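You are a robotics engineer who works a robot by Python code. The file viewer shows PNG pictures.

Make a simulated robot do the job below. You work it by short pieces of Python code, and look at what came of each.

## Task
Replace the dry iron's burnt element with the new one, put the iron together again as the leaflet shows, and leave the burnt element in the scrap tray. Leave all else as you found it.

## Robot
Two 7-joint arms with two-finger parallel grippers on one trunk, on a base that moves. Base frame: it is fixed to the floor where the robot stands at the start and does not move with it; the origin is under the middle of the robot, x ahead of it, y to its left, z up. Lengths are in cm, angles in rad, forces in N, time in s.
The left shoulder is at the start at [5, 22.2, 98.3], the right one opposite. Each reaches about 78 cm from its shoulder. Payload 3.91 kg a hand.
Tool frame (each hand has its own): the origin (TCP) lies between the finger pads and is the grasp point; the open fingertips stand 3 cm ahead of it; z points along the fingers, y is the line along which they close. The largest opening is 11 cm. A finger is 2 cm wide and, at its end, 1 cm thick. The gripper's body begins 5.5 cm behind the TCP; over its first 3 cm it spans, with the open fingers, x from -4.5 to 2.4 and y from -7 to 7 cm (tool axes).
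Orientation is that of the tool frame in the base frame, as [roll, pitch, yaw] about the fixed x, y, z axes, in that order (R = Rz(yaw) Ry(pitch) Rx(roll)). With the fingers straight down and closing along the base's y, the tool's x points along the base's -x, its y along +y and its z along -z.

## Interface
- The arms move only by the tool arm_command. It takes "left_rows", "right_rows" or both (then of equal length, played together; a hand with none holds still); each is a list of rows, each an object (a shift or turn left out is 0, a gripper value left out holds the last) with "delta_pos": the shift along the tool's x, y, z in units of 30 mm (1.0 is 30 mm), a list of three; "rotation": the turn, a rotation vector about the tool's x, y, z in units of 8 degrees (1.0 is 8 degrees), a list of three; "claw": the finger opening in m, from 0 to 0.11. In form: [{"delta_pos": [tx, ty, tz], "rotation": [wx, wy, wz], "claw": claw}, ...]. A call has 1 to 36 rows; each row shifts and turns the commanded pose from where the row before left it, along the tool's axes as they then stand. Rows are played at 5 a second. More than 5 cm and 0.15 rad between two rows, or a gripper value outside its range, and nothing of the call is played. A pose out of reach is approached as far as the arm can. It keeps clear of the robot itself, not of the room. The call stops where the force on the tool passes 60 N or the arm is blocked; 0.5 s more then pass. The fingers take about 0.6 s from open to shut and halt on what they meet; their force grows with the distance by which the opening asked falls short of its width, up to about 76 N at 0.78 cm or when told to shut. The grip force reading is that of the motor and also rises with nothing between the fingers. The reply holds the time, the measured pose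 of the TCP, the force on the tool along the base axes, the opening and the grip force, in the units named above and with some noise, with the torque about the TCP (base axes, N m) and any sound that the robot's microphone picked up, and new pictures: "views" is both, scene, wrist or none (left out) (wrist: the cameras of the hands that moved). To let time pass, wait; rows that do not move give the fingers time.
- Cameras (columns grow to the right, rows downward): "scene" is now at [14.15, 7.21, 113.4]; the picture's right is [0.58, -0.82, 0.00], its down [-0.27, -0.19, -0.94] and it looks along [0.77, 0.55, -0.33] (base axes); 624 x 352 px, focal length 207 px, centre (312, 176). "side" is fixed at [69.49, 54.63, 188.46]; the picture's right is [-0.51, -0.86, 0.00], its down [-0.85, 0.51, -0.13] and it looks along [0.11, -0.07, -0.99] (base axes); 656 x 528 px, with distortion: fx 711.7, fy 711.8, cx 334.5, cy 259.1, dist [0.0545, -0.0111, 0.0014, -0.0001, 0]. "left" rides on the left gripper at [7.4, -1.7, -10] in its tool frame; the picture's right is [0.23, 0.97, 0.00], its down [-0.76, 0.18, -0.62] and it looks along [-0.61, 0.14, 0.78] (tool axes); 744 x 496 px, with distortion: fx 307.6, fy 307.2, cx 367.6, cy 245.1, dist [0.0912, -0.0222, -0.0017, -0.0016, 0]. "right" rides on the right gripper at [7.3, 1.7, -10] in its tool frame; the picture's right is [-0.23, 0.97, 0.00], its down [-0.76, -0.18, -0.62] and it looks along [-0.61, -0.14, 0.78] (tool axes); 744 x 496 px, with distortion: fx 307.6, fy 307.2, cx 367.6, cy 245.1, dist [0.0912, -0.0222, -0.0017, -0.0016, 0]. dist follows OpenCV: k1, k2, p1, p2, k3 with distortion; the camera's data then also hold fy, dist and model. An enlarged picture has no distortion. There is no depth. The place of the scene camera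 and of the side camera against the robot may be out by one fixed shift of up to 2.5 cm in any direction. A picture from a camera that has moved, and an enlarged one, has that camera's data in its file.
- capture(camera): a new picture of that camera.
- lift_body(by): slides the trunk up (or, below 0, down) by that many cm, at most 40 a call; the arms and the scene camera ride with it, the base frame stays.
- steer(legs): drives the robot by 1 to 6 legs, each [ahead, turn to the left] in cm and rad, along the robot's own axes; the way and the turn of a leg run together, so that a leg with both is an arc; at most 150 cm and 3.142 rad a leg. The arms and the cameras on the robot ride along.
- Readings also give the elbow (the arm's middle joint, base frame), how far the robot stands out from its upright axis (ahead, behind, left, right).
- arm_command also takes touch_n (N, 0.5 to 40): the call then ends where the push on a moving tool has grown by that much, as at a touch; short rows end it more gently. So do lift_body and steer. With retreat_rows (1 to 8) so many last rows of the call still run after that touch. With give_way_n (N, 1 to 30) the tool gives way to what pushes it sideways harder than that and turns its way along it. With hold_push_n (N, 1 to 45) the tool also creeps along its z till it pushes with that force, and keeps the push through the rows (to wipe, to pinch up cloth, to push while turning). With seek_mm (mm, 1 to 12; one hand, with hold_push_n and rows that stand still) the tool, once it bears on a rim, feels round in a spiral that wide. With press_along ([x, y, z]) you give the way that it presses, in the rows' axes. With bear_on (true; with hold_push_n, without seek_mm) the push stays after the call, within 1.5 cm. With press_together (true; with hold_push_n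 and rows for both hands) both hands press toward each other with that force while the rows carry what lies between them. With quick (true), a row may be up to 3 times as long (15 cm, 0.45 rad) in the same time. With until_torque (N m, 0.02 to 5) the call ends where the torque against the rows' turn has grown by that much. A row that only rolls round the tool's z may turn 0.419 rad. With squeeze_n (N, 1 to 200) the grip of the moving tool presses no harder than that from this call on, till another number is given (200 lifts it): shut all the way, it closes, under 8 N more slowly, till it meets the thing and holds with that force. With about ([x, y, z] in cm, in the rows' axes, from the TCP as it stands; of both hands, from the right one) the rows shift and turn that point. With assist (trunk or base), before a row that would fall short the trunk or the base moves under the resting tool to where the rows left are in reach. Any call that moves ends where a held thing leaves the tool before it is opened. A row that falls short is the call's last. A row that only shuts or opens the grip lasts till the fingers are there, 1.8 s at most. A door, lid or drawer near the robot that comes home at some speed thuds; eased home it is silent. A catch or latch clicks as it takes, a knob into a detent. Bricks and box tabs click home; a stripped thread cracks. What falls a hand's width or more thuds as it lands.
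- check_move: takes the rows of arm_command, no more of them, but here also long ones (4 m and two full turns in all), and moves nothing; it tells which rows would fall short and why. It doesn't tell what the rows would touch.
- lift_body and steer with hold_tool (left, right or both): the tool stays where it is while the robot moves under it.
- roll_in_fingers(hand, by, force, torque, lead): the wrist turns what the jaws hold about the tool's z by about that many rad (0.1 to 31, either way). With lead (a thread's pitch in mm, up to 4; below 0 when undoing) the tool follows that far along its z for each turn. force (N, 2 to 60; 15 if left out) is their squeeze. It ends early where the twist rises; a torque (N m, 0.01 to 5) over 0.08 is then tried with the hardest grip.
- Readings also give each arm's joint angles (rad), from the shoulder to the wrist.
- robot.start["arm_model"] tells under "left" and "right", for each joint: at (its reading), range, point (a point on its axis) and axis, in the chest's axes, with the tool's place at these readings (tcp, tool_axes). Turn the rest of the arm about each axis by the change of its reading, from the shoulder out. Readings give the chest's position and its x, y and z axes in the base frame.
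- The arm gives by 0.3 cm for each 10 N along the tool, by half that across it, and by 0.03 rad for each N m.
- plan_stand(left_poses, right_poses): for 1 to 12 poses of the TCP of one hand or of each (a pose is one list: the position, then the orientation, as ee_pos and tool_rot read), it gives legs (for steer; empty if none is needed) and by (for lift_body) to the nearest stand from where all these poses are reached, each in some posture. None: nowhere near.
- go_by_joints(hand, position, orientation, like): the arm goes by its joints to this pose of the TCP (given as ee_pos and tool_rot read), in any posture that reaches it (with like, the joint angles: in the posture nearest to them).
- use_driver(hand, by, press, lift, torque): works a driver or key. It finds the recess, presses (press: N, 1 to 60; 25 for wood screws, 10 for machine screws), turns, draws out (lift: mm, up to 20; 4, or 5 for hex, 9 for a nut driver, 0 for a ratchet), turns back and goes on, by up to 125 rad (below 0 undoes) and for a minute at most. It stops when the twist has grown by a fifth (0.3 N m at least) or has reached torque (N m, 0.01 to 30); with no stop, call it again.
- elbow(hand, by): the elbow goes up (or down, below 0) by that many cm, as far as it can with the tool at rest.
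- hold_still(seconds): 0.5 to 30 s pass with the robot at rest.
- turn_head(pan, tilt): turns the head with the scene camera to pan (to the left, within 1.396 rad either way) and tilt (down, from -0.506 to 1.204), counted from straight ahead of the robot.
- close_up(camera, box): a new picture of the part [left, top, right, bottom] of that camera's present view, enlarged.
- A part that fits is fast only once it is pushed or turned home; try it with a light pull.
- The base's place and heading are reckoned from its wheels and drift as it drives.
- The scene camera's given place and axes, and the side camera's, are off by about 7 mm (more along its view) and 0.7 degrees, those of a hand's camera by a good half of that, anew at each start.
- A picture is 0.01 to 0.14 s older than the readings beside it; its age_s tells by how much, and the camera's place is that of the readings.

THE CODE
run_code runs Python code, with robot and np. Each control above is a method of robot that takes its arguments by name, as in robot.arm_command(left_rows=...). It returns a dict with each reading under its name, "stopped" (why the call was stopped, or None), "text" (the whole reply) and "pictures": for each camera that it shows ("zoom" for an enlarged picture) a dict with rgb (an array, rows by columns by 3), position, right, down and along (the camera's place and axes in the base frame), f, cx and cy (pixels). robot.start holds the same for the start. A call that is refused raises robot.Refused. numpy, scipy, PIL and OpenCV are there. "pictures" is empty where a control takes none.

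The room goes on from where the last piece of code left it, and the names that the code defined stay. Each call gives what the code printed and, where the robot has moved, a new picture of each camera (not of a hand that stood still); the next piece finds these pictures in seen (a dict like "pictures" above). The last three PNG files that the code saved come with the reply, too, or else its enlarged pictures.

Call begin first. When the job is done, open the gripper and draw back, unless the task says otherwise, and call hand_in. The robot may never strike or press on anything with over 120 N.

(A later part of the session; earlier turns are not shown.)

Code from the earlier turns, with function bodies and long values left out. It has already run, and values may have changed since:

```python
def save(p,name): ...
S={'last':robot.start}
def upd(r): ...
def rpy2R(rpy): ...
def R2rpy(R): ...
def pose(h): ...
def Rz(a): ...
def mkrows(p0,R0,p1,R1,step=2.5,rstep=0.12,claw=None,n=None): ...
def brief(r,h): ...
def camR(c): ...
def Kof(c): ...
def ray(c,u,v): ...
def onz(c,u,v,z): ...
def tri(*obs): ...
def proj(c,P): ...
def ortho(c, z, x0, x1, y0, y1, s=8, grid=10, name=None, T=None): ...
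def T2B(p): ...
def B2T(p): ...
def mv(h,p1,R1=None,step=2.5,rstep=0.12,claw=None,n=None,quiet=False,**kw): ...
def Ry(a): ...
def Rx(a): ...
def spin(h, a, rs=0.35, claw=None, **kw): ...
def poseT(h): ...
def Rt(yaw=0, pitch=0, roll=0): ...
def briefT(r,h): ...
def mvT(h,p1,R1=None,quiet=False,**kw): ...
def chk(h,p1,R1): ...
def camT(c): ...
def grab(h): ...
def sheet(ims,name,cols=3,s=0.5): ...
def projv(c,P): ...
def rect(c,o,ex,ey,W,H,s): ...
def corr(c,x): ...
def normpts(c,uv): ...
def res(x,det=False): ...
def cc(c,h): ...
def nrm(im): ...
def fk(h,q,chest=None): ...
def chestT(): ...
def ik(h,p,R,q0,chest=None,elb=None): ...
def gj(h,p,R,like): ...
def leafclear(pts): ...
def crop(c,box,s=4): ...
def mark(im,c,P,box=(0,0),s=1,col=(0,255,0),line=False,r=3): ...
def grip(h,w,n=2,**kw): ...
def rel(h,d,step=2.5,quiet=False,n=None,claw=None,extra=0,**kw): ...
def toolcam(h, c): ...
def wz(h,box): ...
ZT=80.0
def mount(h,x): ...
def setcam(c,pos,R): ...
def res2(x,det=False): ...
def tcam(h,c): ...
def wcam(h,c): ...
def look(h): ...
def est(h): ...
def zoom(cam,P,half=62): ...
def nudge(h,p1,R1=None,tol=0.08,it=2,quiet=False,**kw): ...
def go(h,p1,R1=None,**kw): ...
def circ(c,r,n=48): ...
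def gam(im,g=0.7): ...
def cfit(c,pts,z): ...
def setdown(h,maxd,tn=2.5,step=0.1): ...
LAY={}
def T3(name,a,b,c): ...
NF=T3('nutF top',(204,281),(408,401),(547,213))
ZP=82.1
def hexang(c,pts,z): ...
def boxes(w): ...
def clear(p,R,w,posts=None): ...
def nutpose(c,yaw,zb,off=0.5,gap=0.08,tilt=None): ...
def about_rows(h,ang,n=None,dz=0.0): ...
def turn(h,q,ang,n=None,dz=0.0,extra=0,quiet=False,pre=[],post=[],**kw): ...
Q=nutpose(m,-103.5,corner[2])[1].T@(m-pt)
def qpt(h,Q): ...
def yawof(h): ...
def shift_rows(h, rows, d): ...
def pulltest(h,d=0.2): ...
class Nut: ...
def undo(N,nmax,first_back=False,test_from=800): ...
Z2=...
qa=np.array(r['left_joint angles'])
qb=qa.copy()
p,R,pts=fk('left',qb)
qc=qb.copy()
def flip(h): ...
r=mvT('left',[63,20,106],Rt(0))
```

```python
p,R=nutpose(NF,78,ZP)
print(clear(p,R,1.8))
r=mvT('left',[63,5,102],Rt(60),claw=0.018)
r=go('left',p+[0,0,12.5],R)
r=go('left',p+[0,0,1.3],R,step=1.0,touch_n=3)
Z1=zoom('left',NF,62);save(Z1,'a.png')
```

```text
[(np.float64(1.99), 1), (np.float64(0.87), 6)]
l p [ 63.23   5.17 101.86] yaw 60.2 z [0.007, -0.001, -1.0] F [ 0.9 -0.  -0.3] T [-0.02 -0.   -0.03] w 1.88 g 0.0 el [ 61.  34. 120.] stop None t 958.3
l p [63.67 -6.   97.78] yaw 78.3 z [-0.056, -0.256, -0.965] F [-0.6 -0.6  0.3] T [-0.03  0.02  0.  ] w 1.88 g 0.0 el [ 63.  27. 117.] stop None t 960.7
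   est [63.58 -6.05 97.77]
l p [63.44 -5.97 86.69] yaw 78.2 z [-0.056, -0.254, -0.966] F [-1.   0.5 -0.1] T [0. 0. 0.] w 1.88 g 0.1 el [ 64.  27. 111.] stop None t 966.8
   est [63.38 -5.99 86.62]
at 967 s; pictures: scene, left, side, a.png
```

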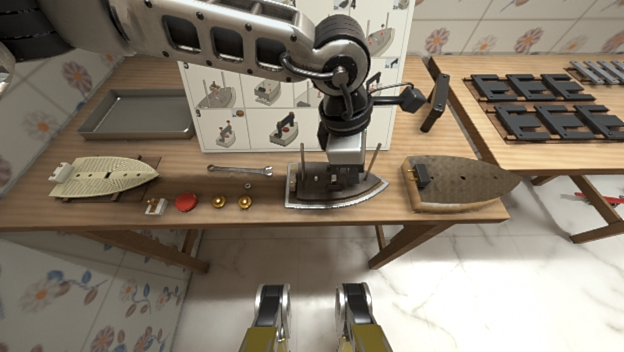

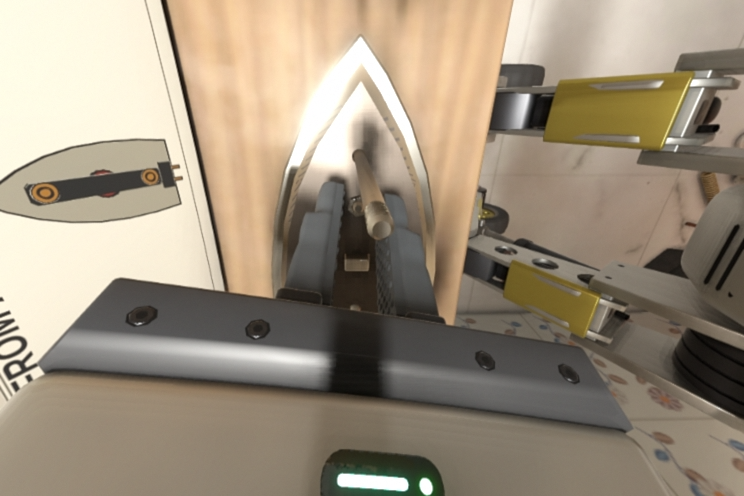

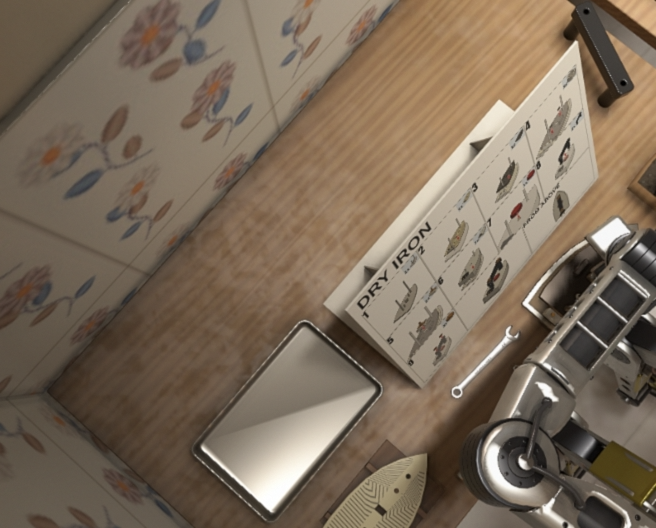

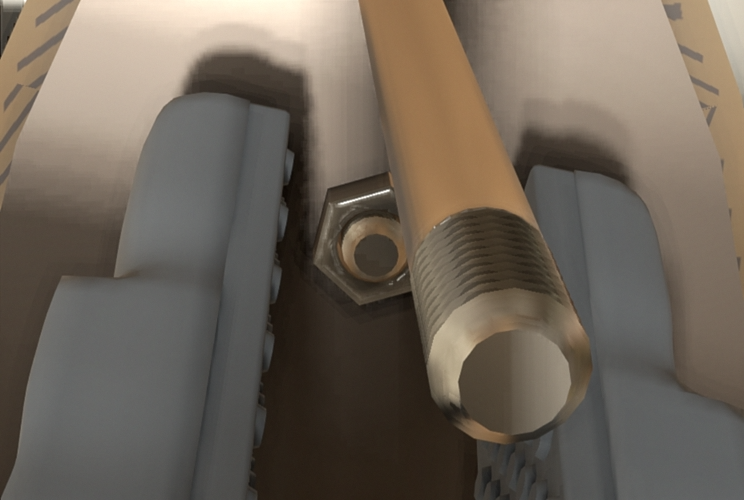

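```python
m=onz(Z1,376,255,82.98);print(m)
p,R=nutpose(m,78,ZP)
r=rel('left',np.r_[(p-Z1['tool'][0])[:2],-0.7],step=0.3)
if setdown('left',1.0,tn=2.5,step=0.07):
    zt=est('left')[0][2];print(zt,p)
    r=rel('left',[0,0,0.08],n=1,extra=1)
    r=grip('left',0.0,n=2,squeeze_n=200)
    NL=Nut('left',Q,qpt('left',Q),89);print(NL.c)
    NL.c=(NL.c+np.r_[m[:2],NL.c[2]])/2
    r=NL.stroke(1,ang=41)
    if not r['stopped']: print(undo(NL,5,first_back=True))
    r=NL.back(1)
    Z1=zoom('left',NF,62);save(Z1,'a.png')
```

```text
[63.27 -6.38 82.98]
l p [63.36 -6.02 86.14] yaw 78.1 z [-0.058, -0.254, -0.965] F [ 1.1  0.6 -0.5] T [-0.    0.02  0.  ] w 1.88 g 0.0 el [ 64.  27. 110.] stop None t 967.7
l p [63.31 -5.9  85.41] yaw 78.1 z [-0.058, -0.254, -0.965] F [ 0.3 -0.3 -0.3] T [0.01 0.01 0.02] w 1.88 g 0.1 el [ 64.  27. 110.] stop None t 971.5
   touched stopped in row 14 (left hand): the force on the tool changed
85.36690353792555 [63.34 -6.08 85.34]
l p [63.31 -5.9  85.41] yaw 78.1 z [-0.058, -0.254, -0.965] F [-0.3  0.2  0. ] T [ 0.04 -0.01 -0.03] w 1.88 g 0.1 el [ 64.  27. 110.] stop None t 972.0
l p [63.29 -5.92 85.43] yaw 78.0 z [-0.056, -0.255, -0.965] F [-1.1  0.1  1.7] T [ 0.06 -0.06  0.01] w 0.84 g 75.5 el [ 64.  27. 110.] stop None t 972.8
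[63.22 -6.22 82.69]
ang 41 yaw 119 err [ 0.06 -0.02  0.07] F [ 2.8 -0.2 -2.9] Tz 0.03 w 0.84 g 76.4 elz 110.58 None []
ang 101 yaw 119 err [0.01 0.07 0.02] F [-1.5  0.1  0.6] Tz 0.0 w 0.86 g 76.3 elz 110.63 None []
ang 161 yaw 119 err [ 0.01 -0.01 -0.07] F [-0.2 -1.1  0.5] Tz 0.05 w 0.87 g 76.2 elz 111.4 None []
ang 221 yaw 119 err [ 0.06  0.1  -0.07] F [0.7 2.4 1.3] Tz 0.03 w 0.87 g 76.2 elz 112.26 None []
ang 281 yaw 119 err [ 0.14 -0.09 -0.1 ] F [ 2.6 -2.8 -0.1] Tz 0.02 w 0.88 g 76.1 elz 112.25 None []
ang 341 yaw 119 err [ 0.1  -0.06 -0.04] F [ 3.8 -2.4  1.1] Tz 0.0 w 0.86 g 75.9 elz 112.62 None []
more
at 1005 s; pictures: scene, left, side, a.png
```

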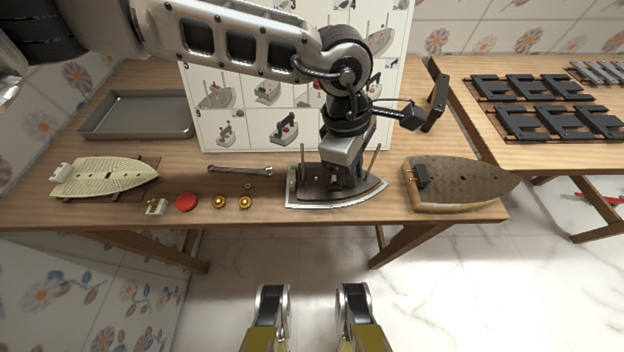

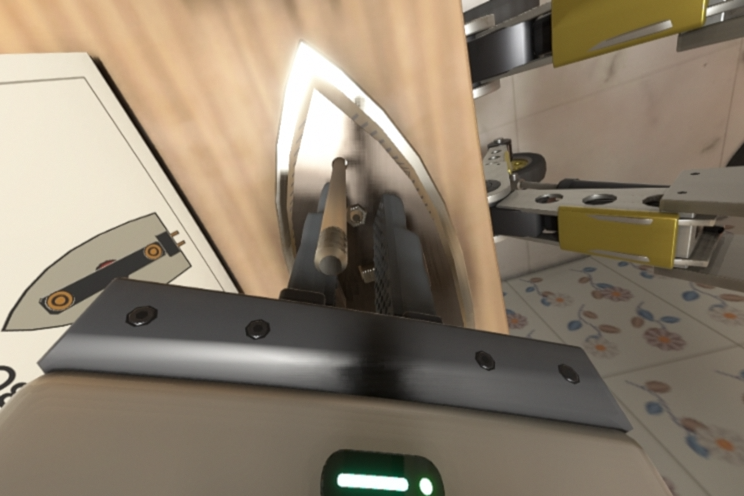

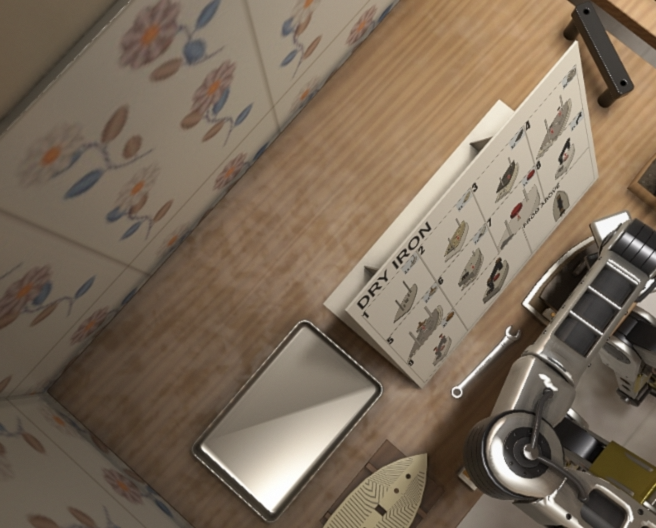

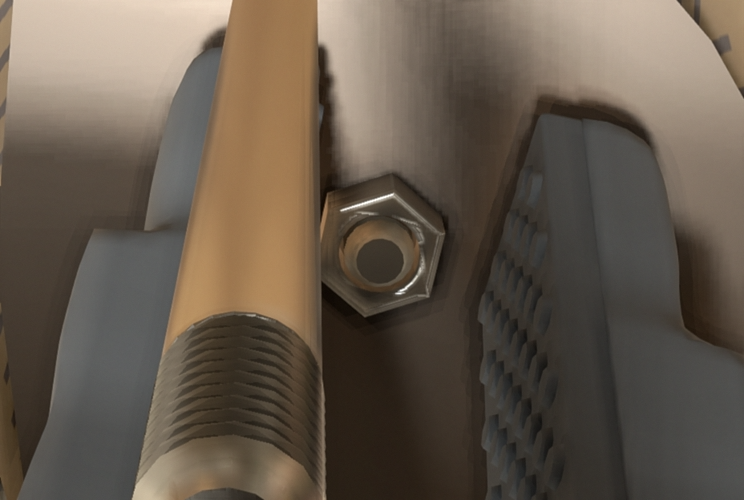

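```python
st=undo(NL,22,test_from=1200);print(st)
briefT(S['last'],'left')
```

```text
ang 401 yaw 119 err [ 0.02  0.03 -0.11] F [ 3.4 -2.1 -0.3] Tz -0.05 w 0.87 g 75.4 elz 112.76 None []
ang 461 yaw 119 err [-0.1   0.12 -0.01] F [ 0.2 -2.9  0.2] Tz 0.0 w 0.88 g 76.1 elz 113.33 None []
ang 521 yaw 119 err [-0.05  0.11 -0.02] F [0.1 0.4 1.6] Tz 0.01 w 0.87 g 76.2 elz 113.77 None []
ang 581 yaw 119 err [-0.05 -0.04  0.14] F [ 0.4 -3.4 -0.4] Tz 0.03 w 0.85 g 76.3 elz 114.11 None []
ang 641 yaw 119 err [-0.01 -0.08  0.01] F [ 3.  -0.7  0.3] Tz -0.01 w 0.86 g 76.3 elz 114.45 None []
ang 701 yaw 119 err [-0.11  0.02 -0.01] F [0.  2.8 0.4] Tz 0.06 w 0.87 g 76.2 elz 115.16 None []
ang 762 yaw 119 err [-0.13  0.   -0.11] F [ 0.   1.6 -0.3] Tz -0.01 w 0.86 g 75.5 elz 115.3 None []
ang 822 yaw 119 err [-0.08  0.05  0.  ] F [-2.1 -0.3 -0.2] Tz 0.01 w 0.88 g 75.5 elz 115.49 None []
ang 882 yaw 119 err [ 0.15 -0.12 -0.11] F [-2.7  0.6  0.2] Tz -0.02 w 0.85 g 76.4 elz 116.0 None []
ang 942 yaw 119 err [ 0.01  0.03 -0.02] F [-2.1  1.  -0.2] Tz -0.02 w 0.88 g 75.4 elz 116.47 None []
ang 1001 yaw 119 err [ 0.02 -0.04 -0.01] F [-2.2 -2.3  0.2] Tz 0.02 w 0.85 g 76.2 elz 117.17 None []
ang 1061 yaw 119 err [ 0.01 -0.16  0.15] F [ 0.4 -0.3  3.3] Tz -0.03 w 0.87 g 76.0 elz 117.56 None []
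ang 1122 yaw 119 err [-0.09  0.24 -0.15] F [-2.5  0.3  2.2] Tz 0.01 w 0.89 g 76.1 elz 117.84 None []
ang 1182 yaw 119 err [-0.01  0.02 -0.08] F [-2.3  0.8  0.8] Tz 0.01 w 0.87 g 75.9 elz 117.99 None []
ang 1242 yaw 119 err [ 0.08 -0.09 -0.09] F [ 0.1  0.5 -1.2] Tz 0.02 w 0.87 g 76.3 elz 118.61 None []
    pull -5.76 0.0
ang 1302 yaw 119 err [ 0.06 -0.    0.15] F [-0.8 -1.6  4.3] Tz 0.01 w 0.87 g 76.4 elz 119.63 None []
    pull -1.69 0.0
ang 1362 yaw 119 err [-0.1   0.05 -0.06] F [ 0.6 -0.2  0.2] Tz 0.01 w 0.86 g 76.5 elz 119.85 None []
    pull -5.41 0.0
ang 1422 yaw 119 err [-0.03  0.01 -0.06] F [-0.9 -0.3  0.2] Tz 0.03 w 0.86 g 75.8 elz 120.39 None []
    pull -4.77 0.0
ang 1482 yaw 119 err [ 0.12 -0.09 -0.09] F [-0.6 -0.4  0.1] Tz 0.01 w 0.9 g 75.6 elz 120.62 None []
    pull 0.04 0.04
    pull2 0.15 0.33
free
l p [63.24 -5.76 86.09] yaw 118.9 z [0.124, -0.305, -0.944] F [ 0.2 -0.3  0.5] T [-0.01  0.01  0.  ] w 0.9 g 75.8 el [ 62.  23. 121.] stop None t 1108.4
at 1108 s; pictures: scene, left, side
```

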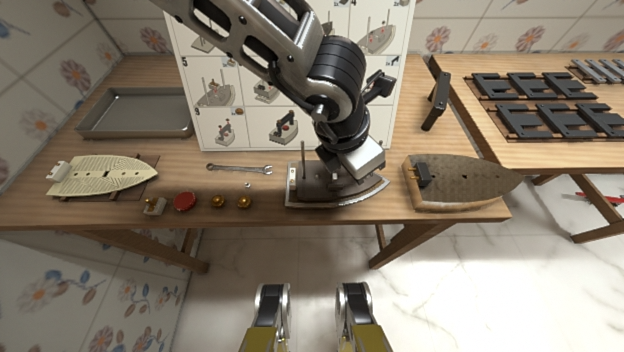

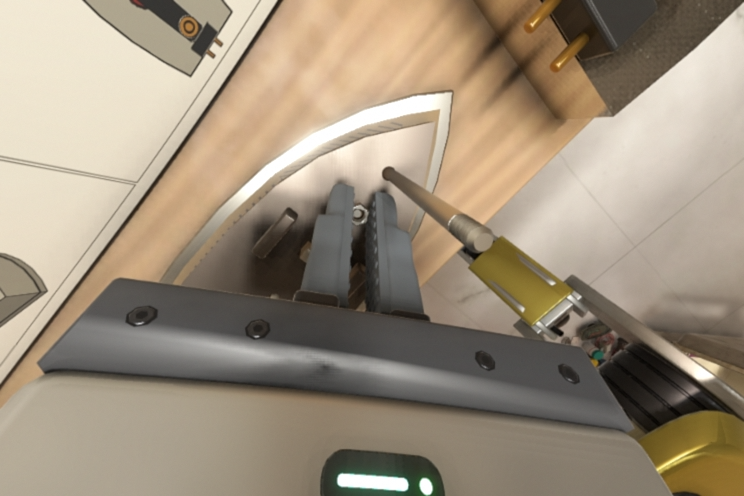

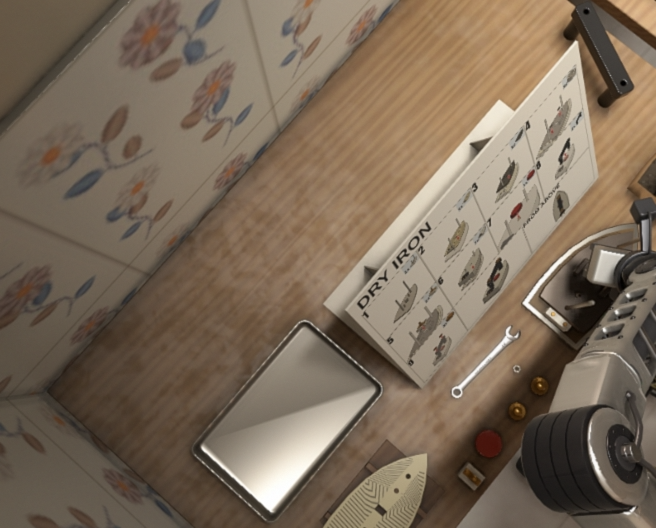

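```python
r=rel('left',[0,0,0.8],step=0.15,touch_n=5)
r=turn('left',Q,-30)
r=rel('left',[0,0,11.5],step=1.5)
p,R=poseT('left');tp=np.array([63.2,20,80.7])-R@Q
r=mvT('left',tp+[0,0,14],R)
r=go('left',tp+[0,0,0.7],R,step=2)
if setdown('left',1.3,step=0.07):
    LAY['nutF']=est('left');print(LAY['nutF'][0],qpt('left',Q))
    r=grip('left',0.018,n=3)
    Z2=zoom('left',qpt('left',Q),62);save(Z2,'b.png')
    r=rel('left',[0,0,15],step=2)
    r=mvT('left',[58,30,102],Rt(60))
    r=mvT('right',[60,-15,102],Rt(-60),claw=0.075)
    r=go('right',[63.35,-2.8,97],Rt(-91))
    Z1=zoom('right',[63.35,-2.8,82.5],110);save(Z1,'a.png')
```

```text
l p [63.21 -5.74 86.78] yaw 119.0 z [0.123, -0.303, -0.945] F [1.  0.4 0.6] T [-0.03 -0.06  0.  ] w 0.9 g 76.3 el [ 62.  23. 122.] stop None t 1109.9
l p [63.5  -5.84 86.79] yaw 88.9 z [-0.049, -0.323, -0.945] F [-1.1  0.7 -0.7] T [-0.02 -0.   -0.01] w 0.9 g 75.8 el [ 63.  26. 118.] stop None t 1111.4
l p [63.69 -5.72 98.27] yaw 89.1 z [-0.05, -0.323, -0.945] F [-0.8  0.2  0.2] T [ 0.02 -0.03 -0.02] w 0.87 g 76.0 el [ 61.  29. 123.] stop None t 1113.5
l p [62.96 20.51 97.38] yaw 89.1 z [-0.05, -0.323, -0.945] F [ 0.5 -0.8 -0.3] T [-0.01  0.01 -0.01] w 0.87 g 76.6 el [ 47.  50. 117.] stop None t 1116.2
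l p [63.38 20.48 84.13] yaw 89.1 z [-0.05, -0.323, -0.945] F [-0.3  0.2  0.2] T [-0.01  0.    0.01] w 0.87 g 75.7 el [ 50.  49. 113.] stop None t 1118.6
   est [63.36 20.46 84.1 ]
l p [63.47 20.55 83.15] yaw 89.1 z [-0.05, -0.323, -0.945] F [-0.2  0.6  0.2] T [-0.01 -0.01  0.02] w 0.87 g 75.9 el [ 50.  49. 112.] stop None t 1123.3
   touched stopped in row 18 (left hand): the force on the tool changed
[63.44 20.45 83.19] [63.33 20.05 80.44]
l p [63.51 20.62 83.14] yaw 89.1 z [-0.05, -0.323, -0.945] F [ 0.5 -0.5  0.1] T [-0.02 -0.05  0.07] w 1.78 g 0.4 el [ 50.  49. 112.] stop None t 1124.3
l p [63.37 20.53 98.13] yaw 89.1 z [-0.05, -0.323, -0.945] F [-0.4  0.3  0.2] T [-0.    0.02  0.  ] w 1.78 g 0.0 el [ 47.  50. 116.] stop None t 1126.4
l p [ 57.89  30.03 102.  ] yaw 60.3 z [0.002, -0.004, -1.0] F [-0.7  0.2  0. ] T [0.01 0.02 0.  ] w 1.78 g 0.0 el [ 41.  52. 115.] stop None t 1128.0
r p [ 60.06 -15.02 102.03] yaw -59.9 z [0.002, 0.004, -1.0] F [-0.6  0.1  0.6] T [-0.   -0.01 -0.05] w 7.47 g 0.0 el [ 54. -43. 116.] stop None t 1130.4
r p [63.43 -2.73 97.08] yaw -91.0 z [-0.003, 0.002, -1.0] F [0.3 0.3 0.2] T [ 0.04 -0.    0.  ] w 7.47 g 0.0 el [ 62. -31. 115.] stop None t 1133.7
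   est [63.34 -2.74 97.1 ]
at 1134 s; pictures: scene, right, left, side, b.png, a.png
```

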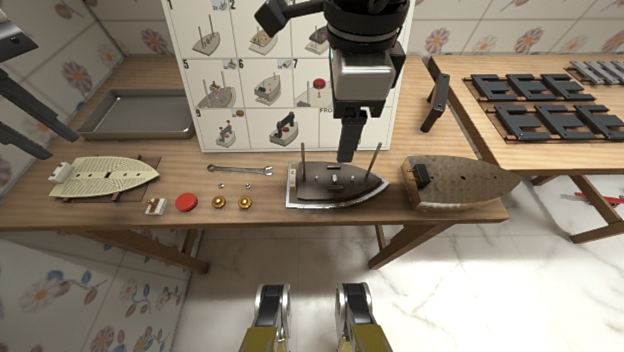

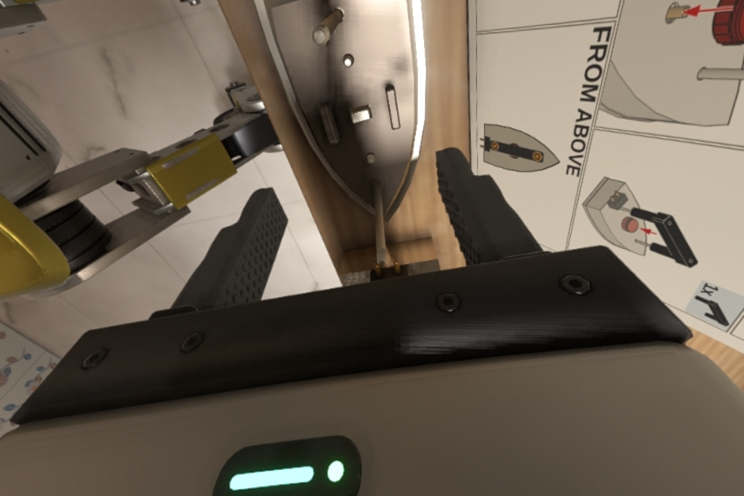

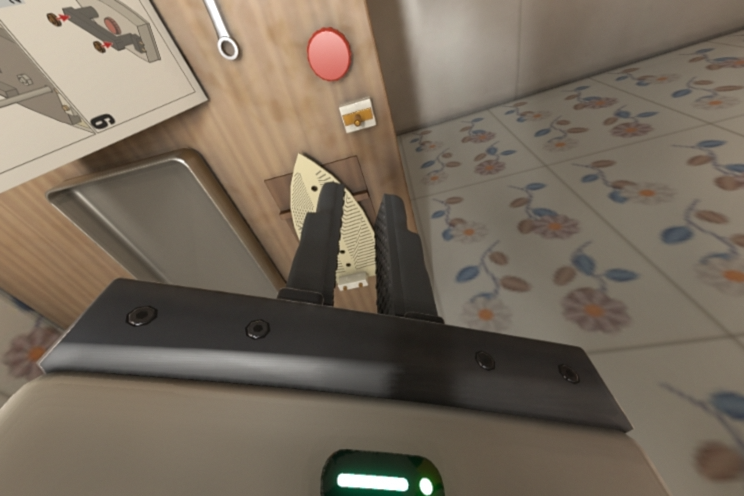

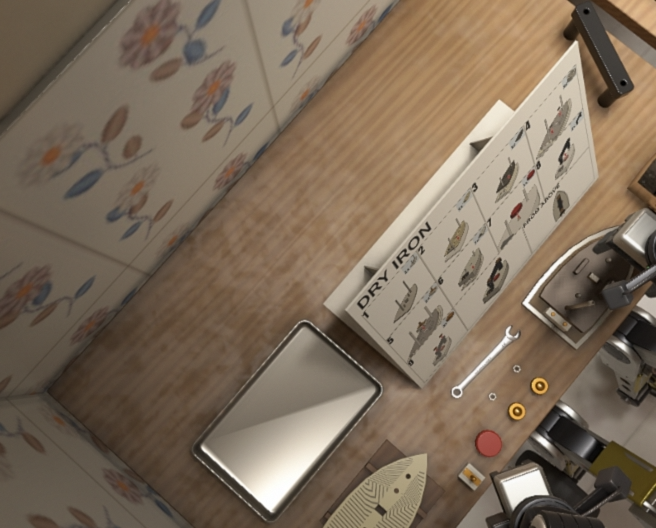

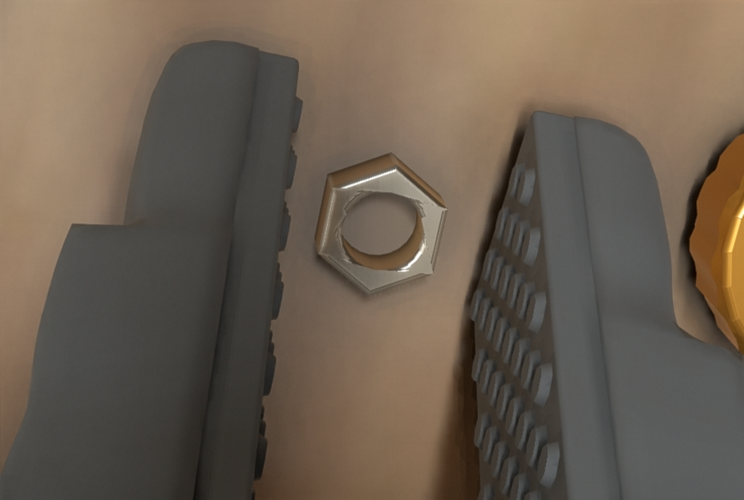

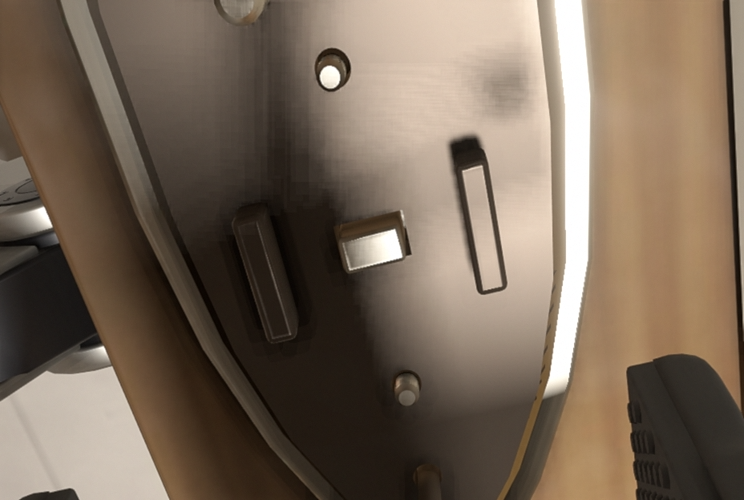

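```python
rb=[onz(Z1,*uv,83.45) for uv in [(232,225),(269,344),(507,290),(485,163)]];print(np.array(rb))
c=np.mean(rb,0)
r=go('right',[c[0],-2.55,86.5],Rt(-91),step=1.0,touch_n=3)
r=rel('right',[0,0,-1.1],step=0.2,touch_n=3)
r=grip('right',0.063);r=grip('right',0.0,n=1,squeeze_n=15);r=grip('right',0.0,n=2,squeeze_n=200)
PPICK=est('right');print(PPICK[0]);PIMG=look('right')
for i in range(4):
    r=rel('right',[0,0,0.5],step=0.25,extra=1,touch_n=14)
    if r['stopped']: break
Z4=zoom('scene',[63.4,-3,83],70);save(Z4,'b.png')
```

```text
[[60.65 -1.45 83.45]
 [60.61 -4.11 83.45]
 [66.1  -4.23 83.45]
 [66.12 -1.57 83.45]]
r p [63.38 -2.66 86.44] yaw -91.0 z [0.006, -0.002, -1.0] F [-0.7  0.1  0.4] T [-0.02  0.02  0.01] w 7.47 g 0.1 el [ 63. -31. 110.] stop None t 1139.6
   est [63.36 -2.63 86.42]
r p [63.39 -2.6  85.32] yaw -91.0 z [0.006, -0.002, -1.0] F [0.5 0.3 0.3] T [ 0.01 -0.   -0.01] w 7.47 g 0.1 el [ 62. -31. 110.] stop None t 1141.3
r p [63.39 -2.6  85.31] yaw -91.0 z [0.006, -0.002, -1.0] F [-0.4  0.  -0.2] T [-0.01  0.   -0.02] w 6.27 g 0.0 el [ 62. -31. 110.] stop None t 1142.1
r p [63.39 -2.6  85.31] yaw -91.0 z [0.006, -0.002, -1.0] F [0.  0.7 0.4] T [-0.01 -0.01 -0.01] w 5.57 g 15.5 el [ 62. -31. 110.] stop None t 1143.4
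r p [63.39 -2.6  85.31] yaw -91.0 z [0.006, -0.002, -1.0] F [-0.2 -0.   0.2] T [ 0.03 -0.02 -0.01] w 5.54 g 74.2 el [ 62. -31. 110.] stop None t 1144.1
[63.36 -2.54 85.37]
r p [63.49 -2.44 85.58] yaw -91.0 z [0.004, -0.002, -1.0] F [ 0.1 -0.4 -9.4] T [-0.01 -0.02  0.04] w 5.56 g 72.8 el [ 62. -31. 110.] stop None t 1144.9
r p [63.5  -2.67 86.47] yaw -91.0 z [0.004, -0.002, -1.0] F [-0.6  0.8 -8. ] T [-0.01 -0.02  0.  ] w 5.56 g 73.2 el [ 62. -31. 110.] stop None t 1145.9
r p [63.42 -2.54 86.91] yaw -91.0 z [0.004, -0.002, -1.0] F [-1.1 -0.3 -8.6] T [-0.04  0.03  0.05] w 5.56 g 74.0 el [ 62. -31. 110.] stop None t 1146.6
r p [63.45 -2.54 87.39] yaw -91.0 z [0.004, -0.002, -1.0] F [-0.4 -0.3 -9.9] T [-0.03  0.02  0.03] w 5.56 g 73.3 el [ 62. -31. 111.] stop None t 1147.4
at 1147 s; pictures: scene, right, side, b.png
```

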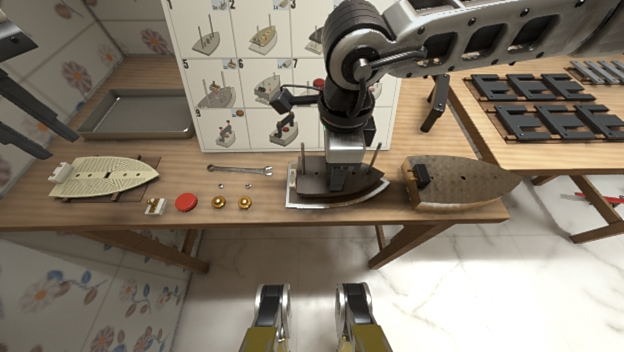

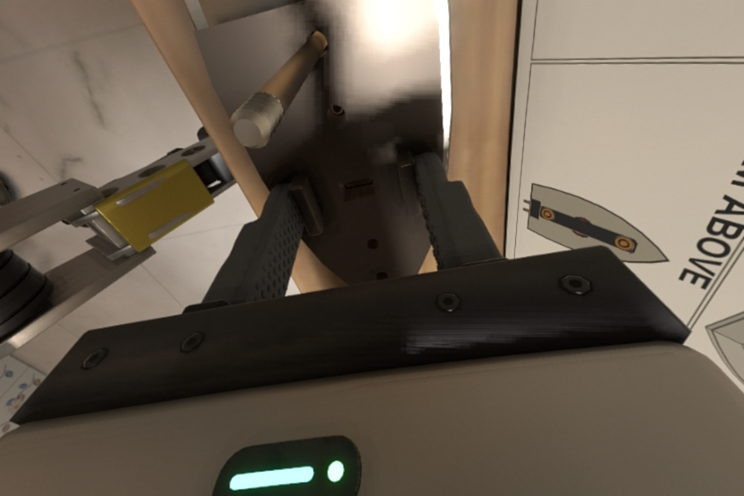

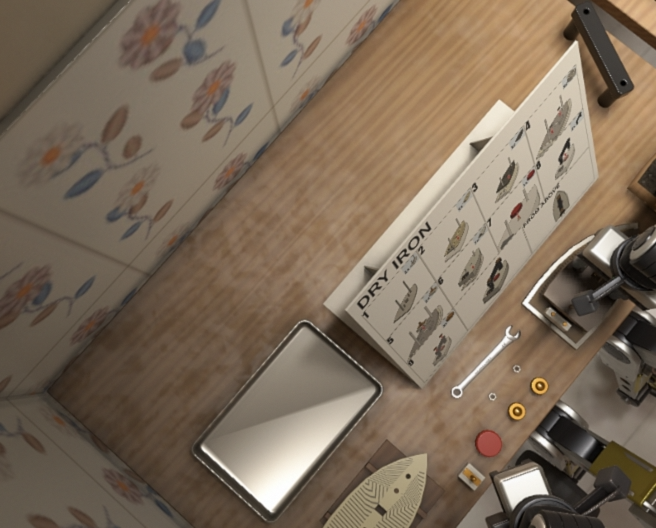

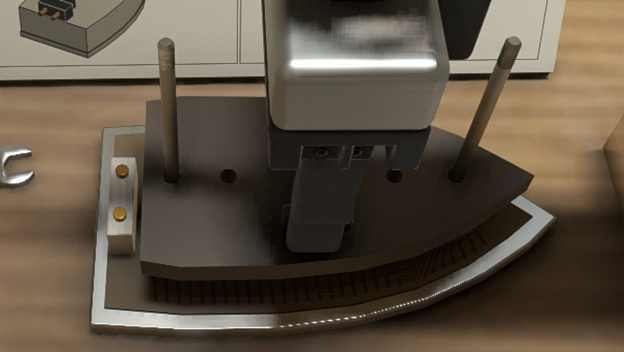

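```python
r=rel('right',[0,0,8.5],step=0.45,touch_n=8)
PREF=(est('right'),look('right'),zoom('right',[63.45,3.08,92.5],62),zoom('right',[63.25,-8.87,92.5],62));save(PREF[2],'a.png');save(PREF[3],'b.png');print(PREF[0][0])
if not r['stopped']:
    r=rel('right',[0,0,3.2],step=0.5,touch_n=8)
    r=mvT('right',[62,-29,99],Rt(-91),step=1.5)
Z4=zoom('scene',[63.4,-3,83],70);save(Z4,'c.png')
```

```text
r p [63.25 -2.6  95.9 ] yaw -91.0 z [0.004, -0.002, -1.0] F [-0.2  0.4 -8.8] T [-0.01  0.01  0.05] w 5.56 g 72.8 el [ 62. -31. 115.] stop None t 1151.6
[63.23 -2.54 95.91]
r p [63.33 -2.67 99.08] yaw -91.0 z [0.004, -0.002, -1.0] F [-0.1 -0.5 -8.4] T [-0.01  0.04  0.01] w 5.56 g 73.6 el [ 61. -31. 117.] stop None t 1153.4
r p [ 62.  -28.9  99.2] yaw -91.0 z [0.004, -0.002, -1.0] F [ 0.4 -0.1 -8.3] T [-0.01  0.   -0.02] w 5.56 g 73.1 el [ 43. -50. 112.] stop None t 1157.5
at 1157 s; pictures: scene, right, side, a.png, b.png, c.png
```

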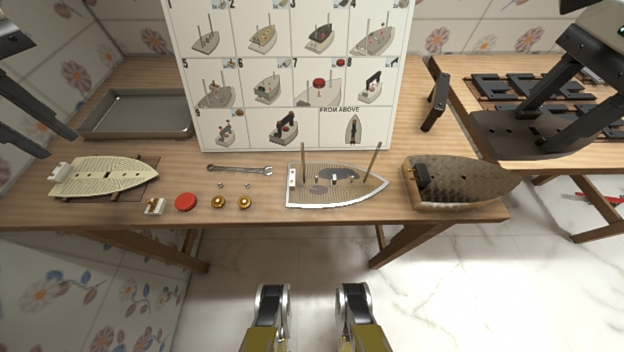

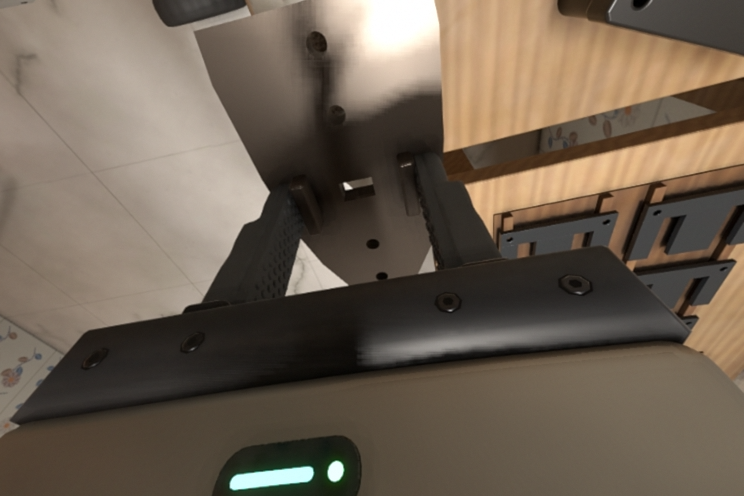

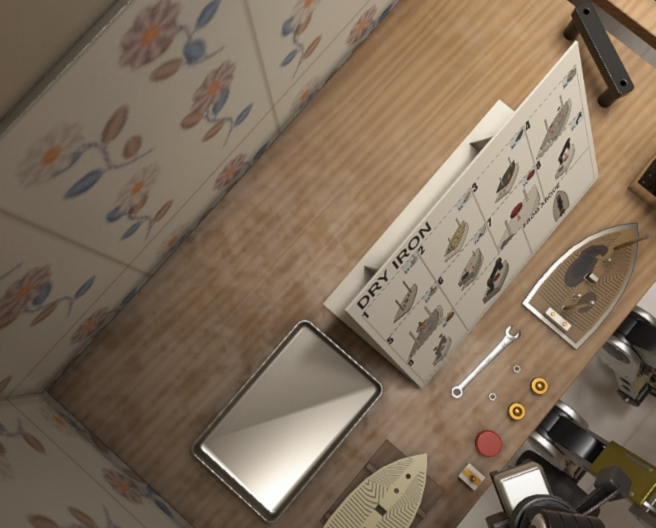

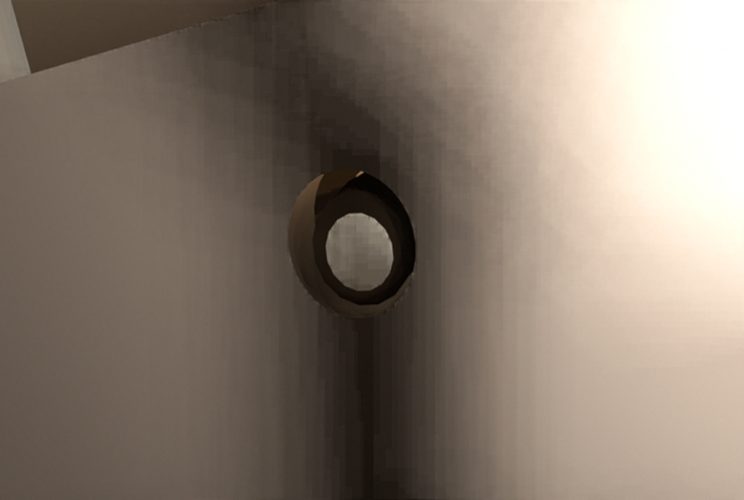

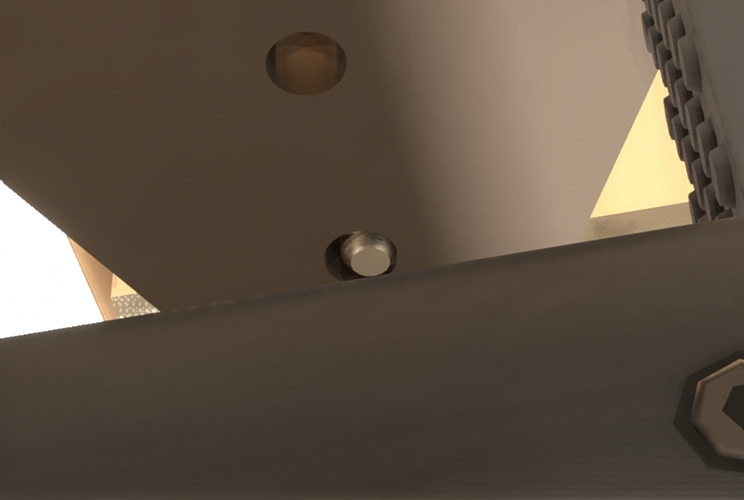

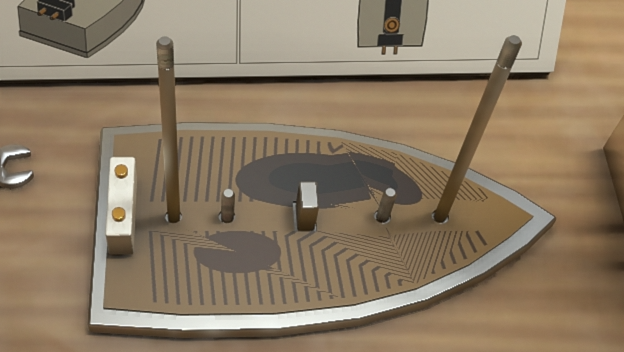

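```python
RE=Rt(89,-8)
r=mvT('left',[62,12,100],Rt(20),claw=0.056)
r=go('left',[63.5,6.5,97],Rt(0))
Z2=zoom('left',[63.5,5.3,82],62);save(Z2,'b.png')
r=go('left',[63.5,6.3,97],RE)
r=go('left',[63.5,6.0,87],RE,step=1,touch_n=3)
Z1=zoom('left',[63.5,5.3,82],80);save(Z1,'a.png')
```

```text
l p [ 62.11  12.1  100.03] yaw 19.9 z [0.001, 0.002, -1.0] F [ 0.1  0.8 -0.4] T [0.   0.01 0.01] w 5.54 g 0.0 el [ 56.  41. 122.] stop None t 1160.0
l p [63.54  6.54 97.12] yaw 0.1 z [0.0, -0.003, -1.0] F [-1.   0.9  0.1] T [ 0.03  0.03 -0.02] w 5.54 g 0.0 el [ 60.  35. 121.] stop None t 1162.2
   est [63.49  6.49 97.11]
l p [63.65  6.29 97.17] yaw 88.7 z [-0.003, -0.146, -0.989] F [-0.8 -1.   0.3] T [0.01 0.02 0.01] w 5.54 g 0.1 el [ 58.  36. 123.] stop None t 1166.5
   est [63.58  6.25 97.24]
l p [63.42  5.94 87.14] yaw 89.4 z [-0.003, -0.136, -0.991] F [-0.8 -0.8 -0.5] T [0.02 0.03 0.02] w 5.54 g 0.0 el [ 61.  35. 119.] stop None t 1172.1
   est [63.43  6.   87.16]
at 1172 s; pictures: scene, left, side, b.png, a.png
```

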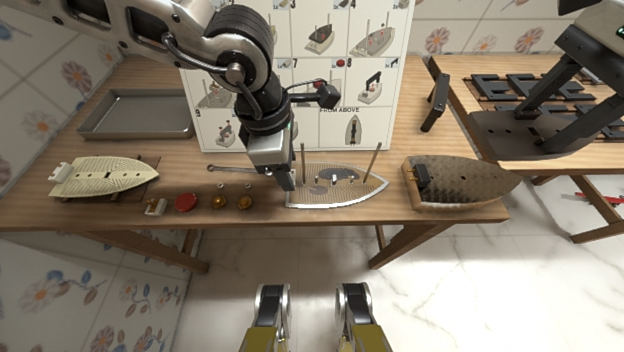

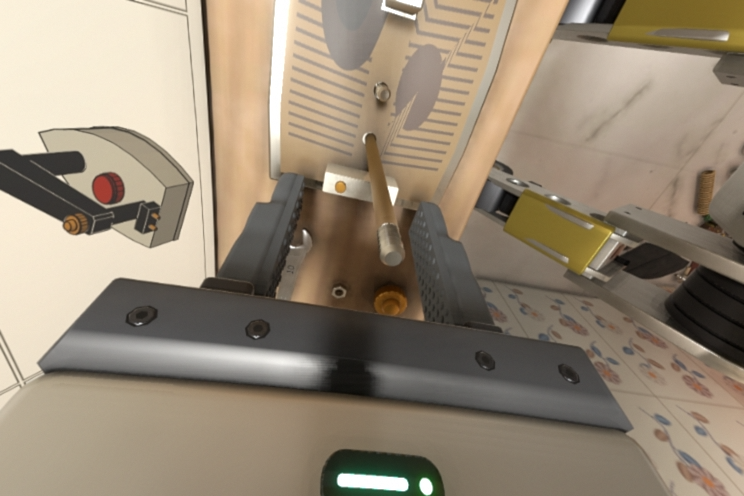

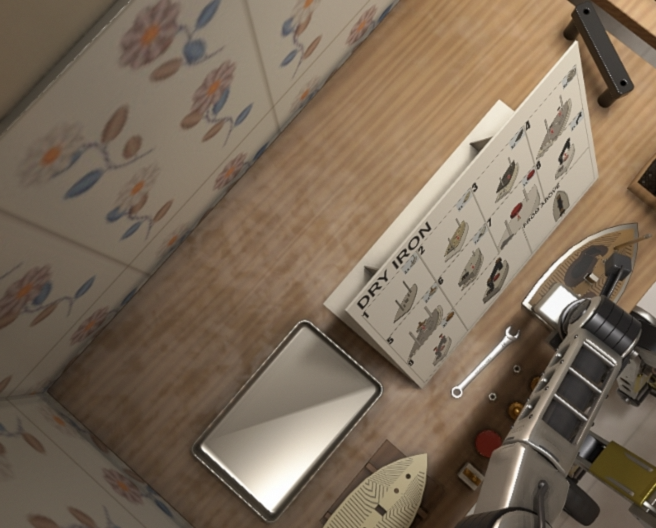

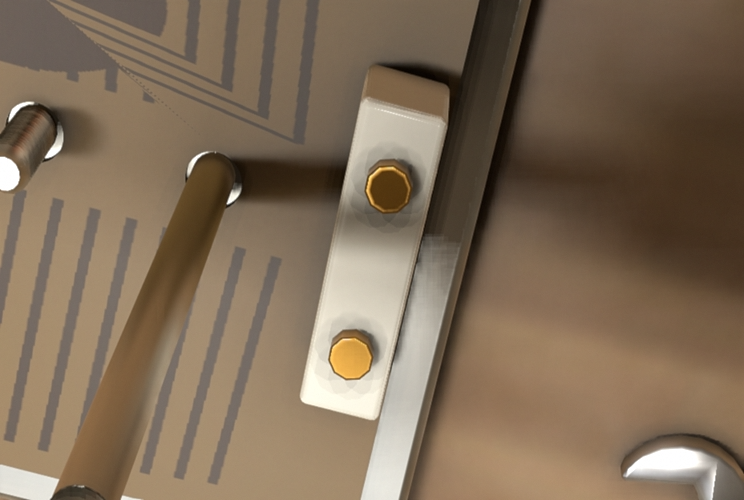

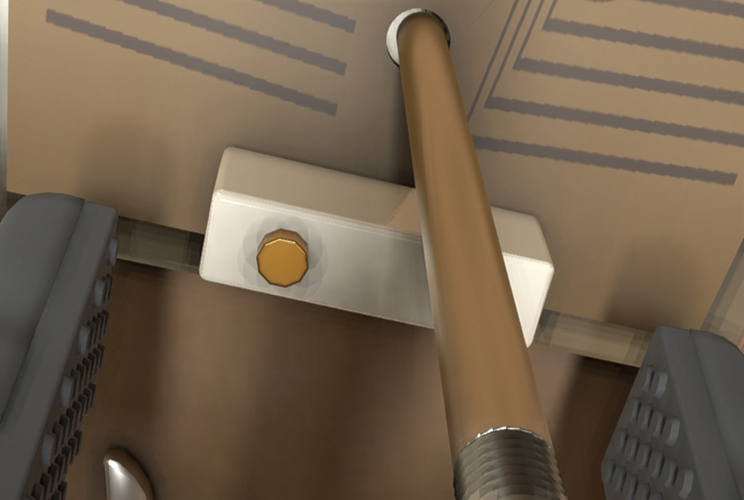

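```python
B=[tri((Z1,*a),(Z2,*b)) for a,b in [((215,190),(299,402)),((199,276),(377,421)),((555,266),(361,97)),((530,348),(449,119))]]
for b in B: print(b)
print('hole',tri((Z1,418,38),(Z2,214,180)))
BC=np.mean([b[0] for b in B],0);print(BC)
zb=BC[2];c=np.mean([onz(Z1,*uv,zb) for uv in [(215,190),(199,276),(555,266),(530,348)]],0)
tp=np.array([c[0],c[1],81.3])-RE@np.array([0,0,3.])
print(tp,clear(tp,RE,5.5))
r=rel('left',tp-Z1['tool'][0],step=0.3,touch_n=3)
if not r['stopped']:
    r=grip('left',0.046);r=grip('left',0.0,n=1,squeeze_n=15);r=grip('left',0.0,n=2,squeeze_n=45)
    EPICK=est('left');print(EPICK[0]);EIMG=look('left');save(EIMG,'a.png')
    for i in range(4):
        r=rel('left',[0,0,0.5],step=0.25,extra=1,touch_n=5)
        if r['stopped']: break
Z4=zoom('scene',[63.4,-3,83],70);save(Z4,'b.png')
```

```text
(array([65.42,  4.72, 82.91]), [0.04, 0.04])
(array([65.45,  5.78, 82.83]), [0.05, 0.05])
(array([61.51,  4.79, 82.89]), [0.03, 0.03])
(array([61.51,  5.88, 82.81]), [0.04, 0.04])
hole (array([63.43,  3.06, 81.06]), [0.04, 0.04])
[63.47  5.29 82.86]
[63.45  5.67 84.27] [(np.float64(0.68), 0), (np.float64(3.95), 2)]
l p [63.51  5.64 84.32] yaw 89.4 z [-0.003, -0.134, -0.991] F [-0.3  0.5  0. ] T [ 0.01  0.02 -0.02] w 5.54 g 0.0 el [ 62.  33. 117.] stop None t 1174.6
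l p [63.54  5.61 84.3 ] yaw 89.3 z [-0.005, -0.134, -0.991] F [-0.1  0.7 -0.4] T [-0.02  0.02 -0.04] w 4.56 g 0.1 el [ 62.  33. 117.] stop None t 1175.4
l p [63.53  5.65 84.32] yaw 88.9 z [-0.001, -0.133, -0.991] F [ 0.1  0.1 -0.1] T [0.07 0.01 0.05] w 3.95 g 18.0 el [ 62.  34. 117.] stop None t 1176.2
l p [63.5   5.65 84.29] yaw 89.1 z [0.001, -0.141, -0.99] F [-0.1  0.1 -0.6] T [ 0.03 -0.03  0.  ] w 3.88 g 42.3 el [ 62.  34. 117.] stop None t 1176.8
[63.5  5.6 84.2]
l p [63.58  5.69 84.69] yaw 89.1 z [0.001, -0.139, -0.99] F [ 0.8 -0.6 -0.7] T [ 0.05 -0.05  0.06] w 3.88 g 42.5 el [ 62.  34. 117.] stop None t 1177.6
l p [63.47  5.66 85.22] yaw 89.1 z [-0.001, -0.139, -0.99] F [ 0.   0.1 -1. ] T [ 0.03 -0.02 -0.05] w 3.88 g 42.6 el [ 61.  34. 117.] stop None t 1178.4
l p [63.46  5.77 85.79] yaw 89.1 z [0.001, -0.139, -0.99] F [-0.3 -0.9 -0.2] T [ 0.04 -0.    0.05] w 3.88 g 42.3 el [ 61.  34. 118.] stop None t 1179.2
l p [63.46  5.68 86.18] yaw 89.2 z [0.002, -0.139, -0.99] F [ 0.2 -0.3 -1.2] T [ 0.05 -0.03  0.04] w 3.88 g 42.0 el [ 61.  34. 118.] stop None t 1180.0
at 1180 s; pictures: scene, left, side, a.png, b.png
```

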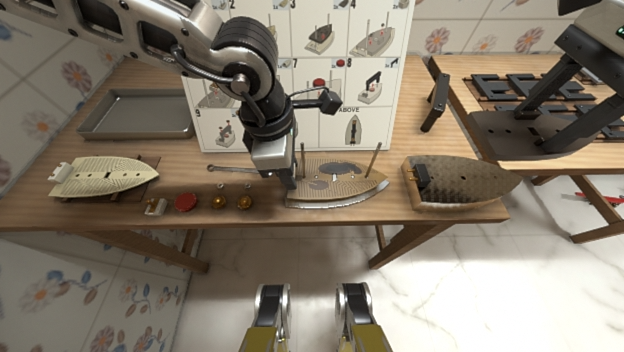

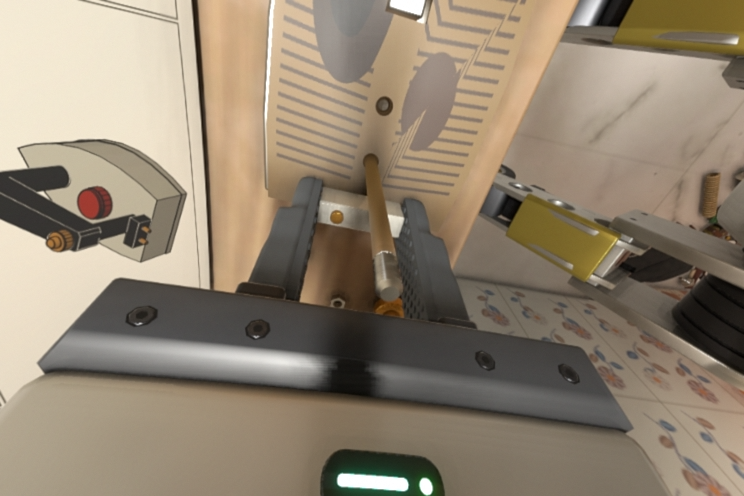

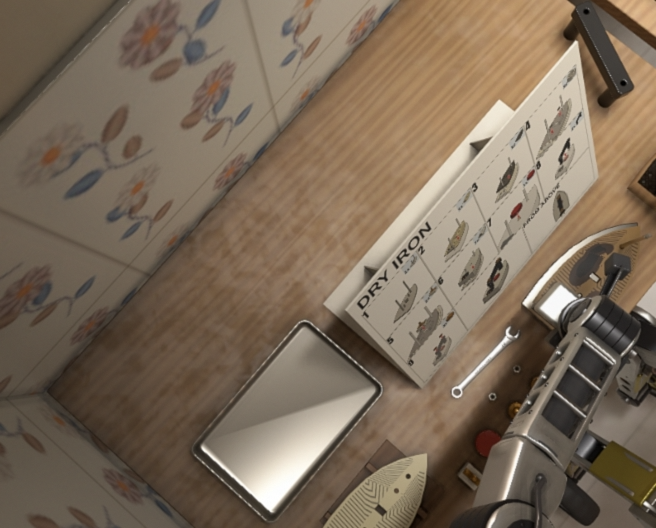

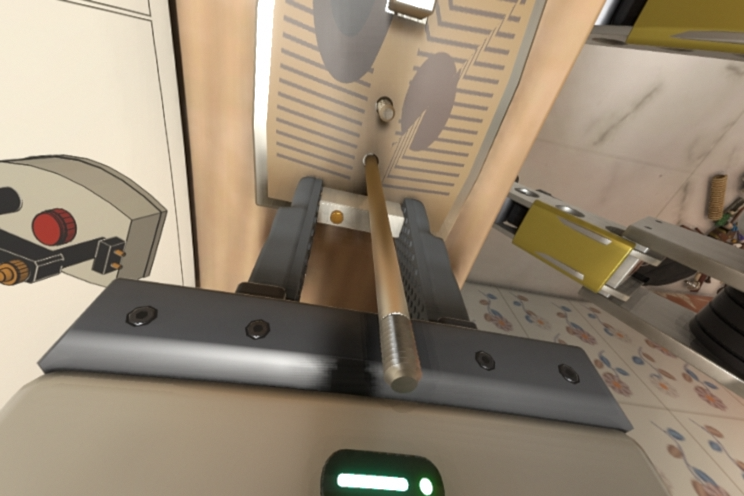

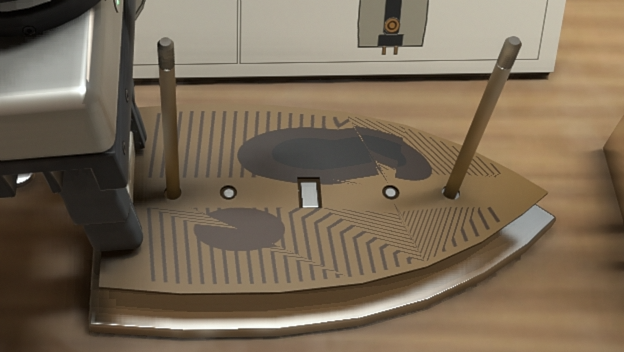

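```python
r=rel('left',[0,0,9.45],step=0.45,touch_n=4)
EREF=(est('left'),zoom('left',[63.45,3.08,92.5],62),zoom('scene',[63.3,-8.87,92.5],52));save(EREF[1],'a.png');save(EREF[2],'b.png');print(EREF[0][0])
sdc=cc(seen['side'],'side')
print([onz(sdc,*uv,82.5) for uv in [(305,319),(384,391),(271,523),(191,450)]])
if not r['stopped']:
    r=rel('left',[0,0,3],step=0.6,touch_n=4)
    r=mvT('left',[63,48.5,98],RE,step=2)
    print(chk('left',[82,49.5,84],RE))
```

```text
l p [63.55  5.65 95.74] yaw 89.1 z [-0.001, -0.139, -0.99] F [ 0.9 -0.3 -0.6] T [ 0.07 -0.12  0.18] w 3.88 g 42.6 el [ 59.  36. 122.] stop None t 1184.7
[63.51  5.62 95.72]
[array([91.28, 29.21, 82.5 ]), array([75.9 , 29.63, 82.5 ]), array([76.35, 53.71, 82.5 ]), array([91.48, 53.67, 82.5 ])]
l p [63.34  5.9  98.81] yaw 89.1 z [0.001, -0.139, -0.99] F [-0.1 -0.4 -0.3] T [0.05 0.03 0.  ] w 3.88 g 42.6 el [ 58.  36. 124.] stop None t 1186.3
l p [62.98 48.26 97.86] yaw 89.1 z [-0.001, -0.139, -0.99] F [-0.5 -0.3  0.1] T [ 0.07 -0.02  0.01] w 3.88 g 42.1 el [ 35.  54. 110.] stop None t 1191.9
every row is in reach
at 1192 s; pictures: scene, left, side, a.png, b.png
```

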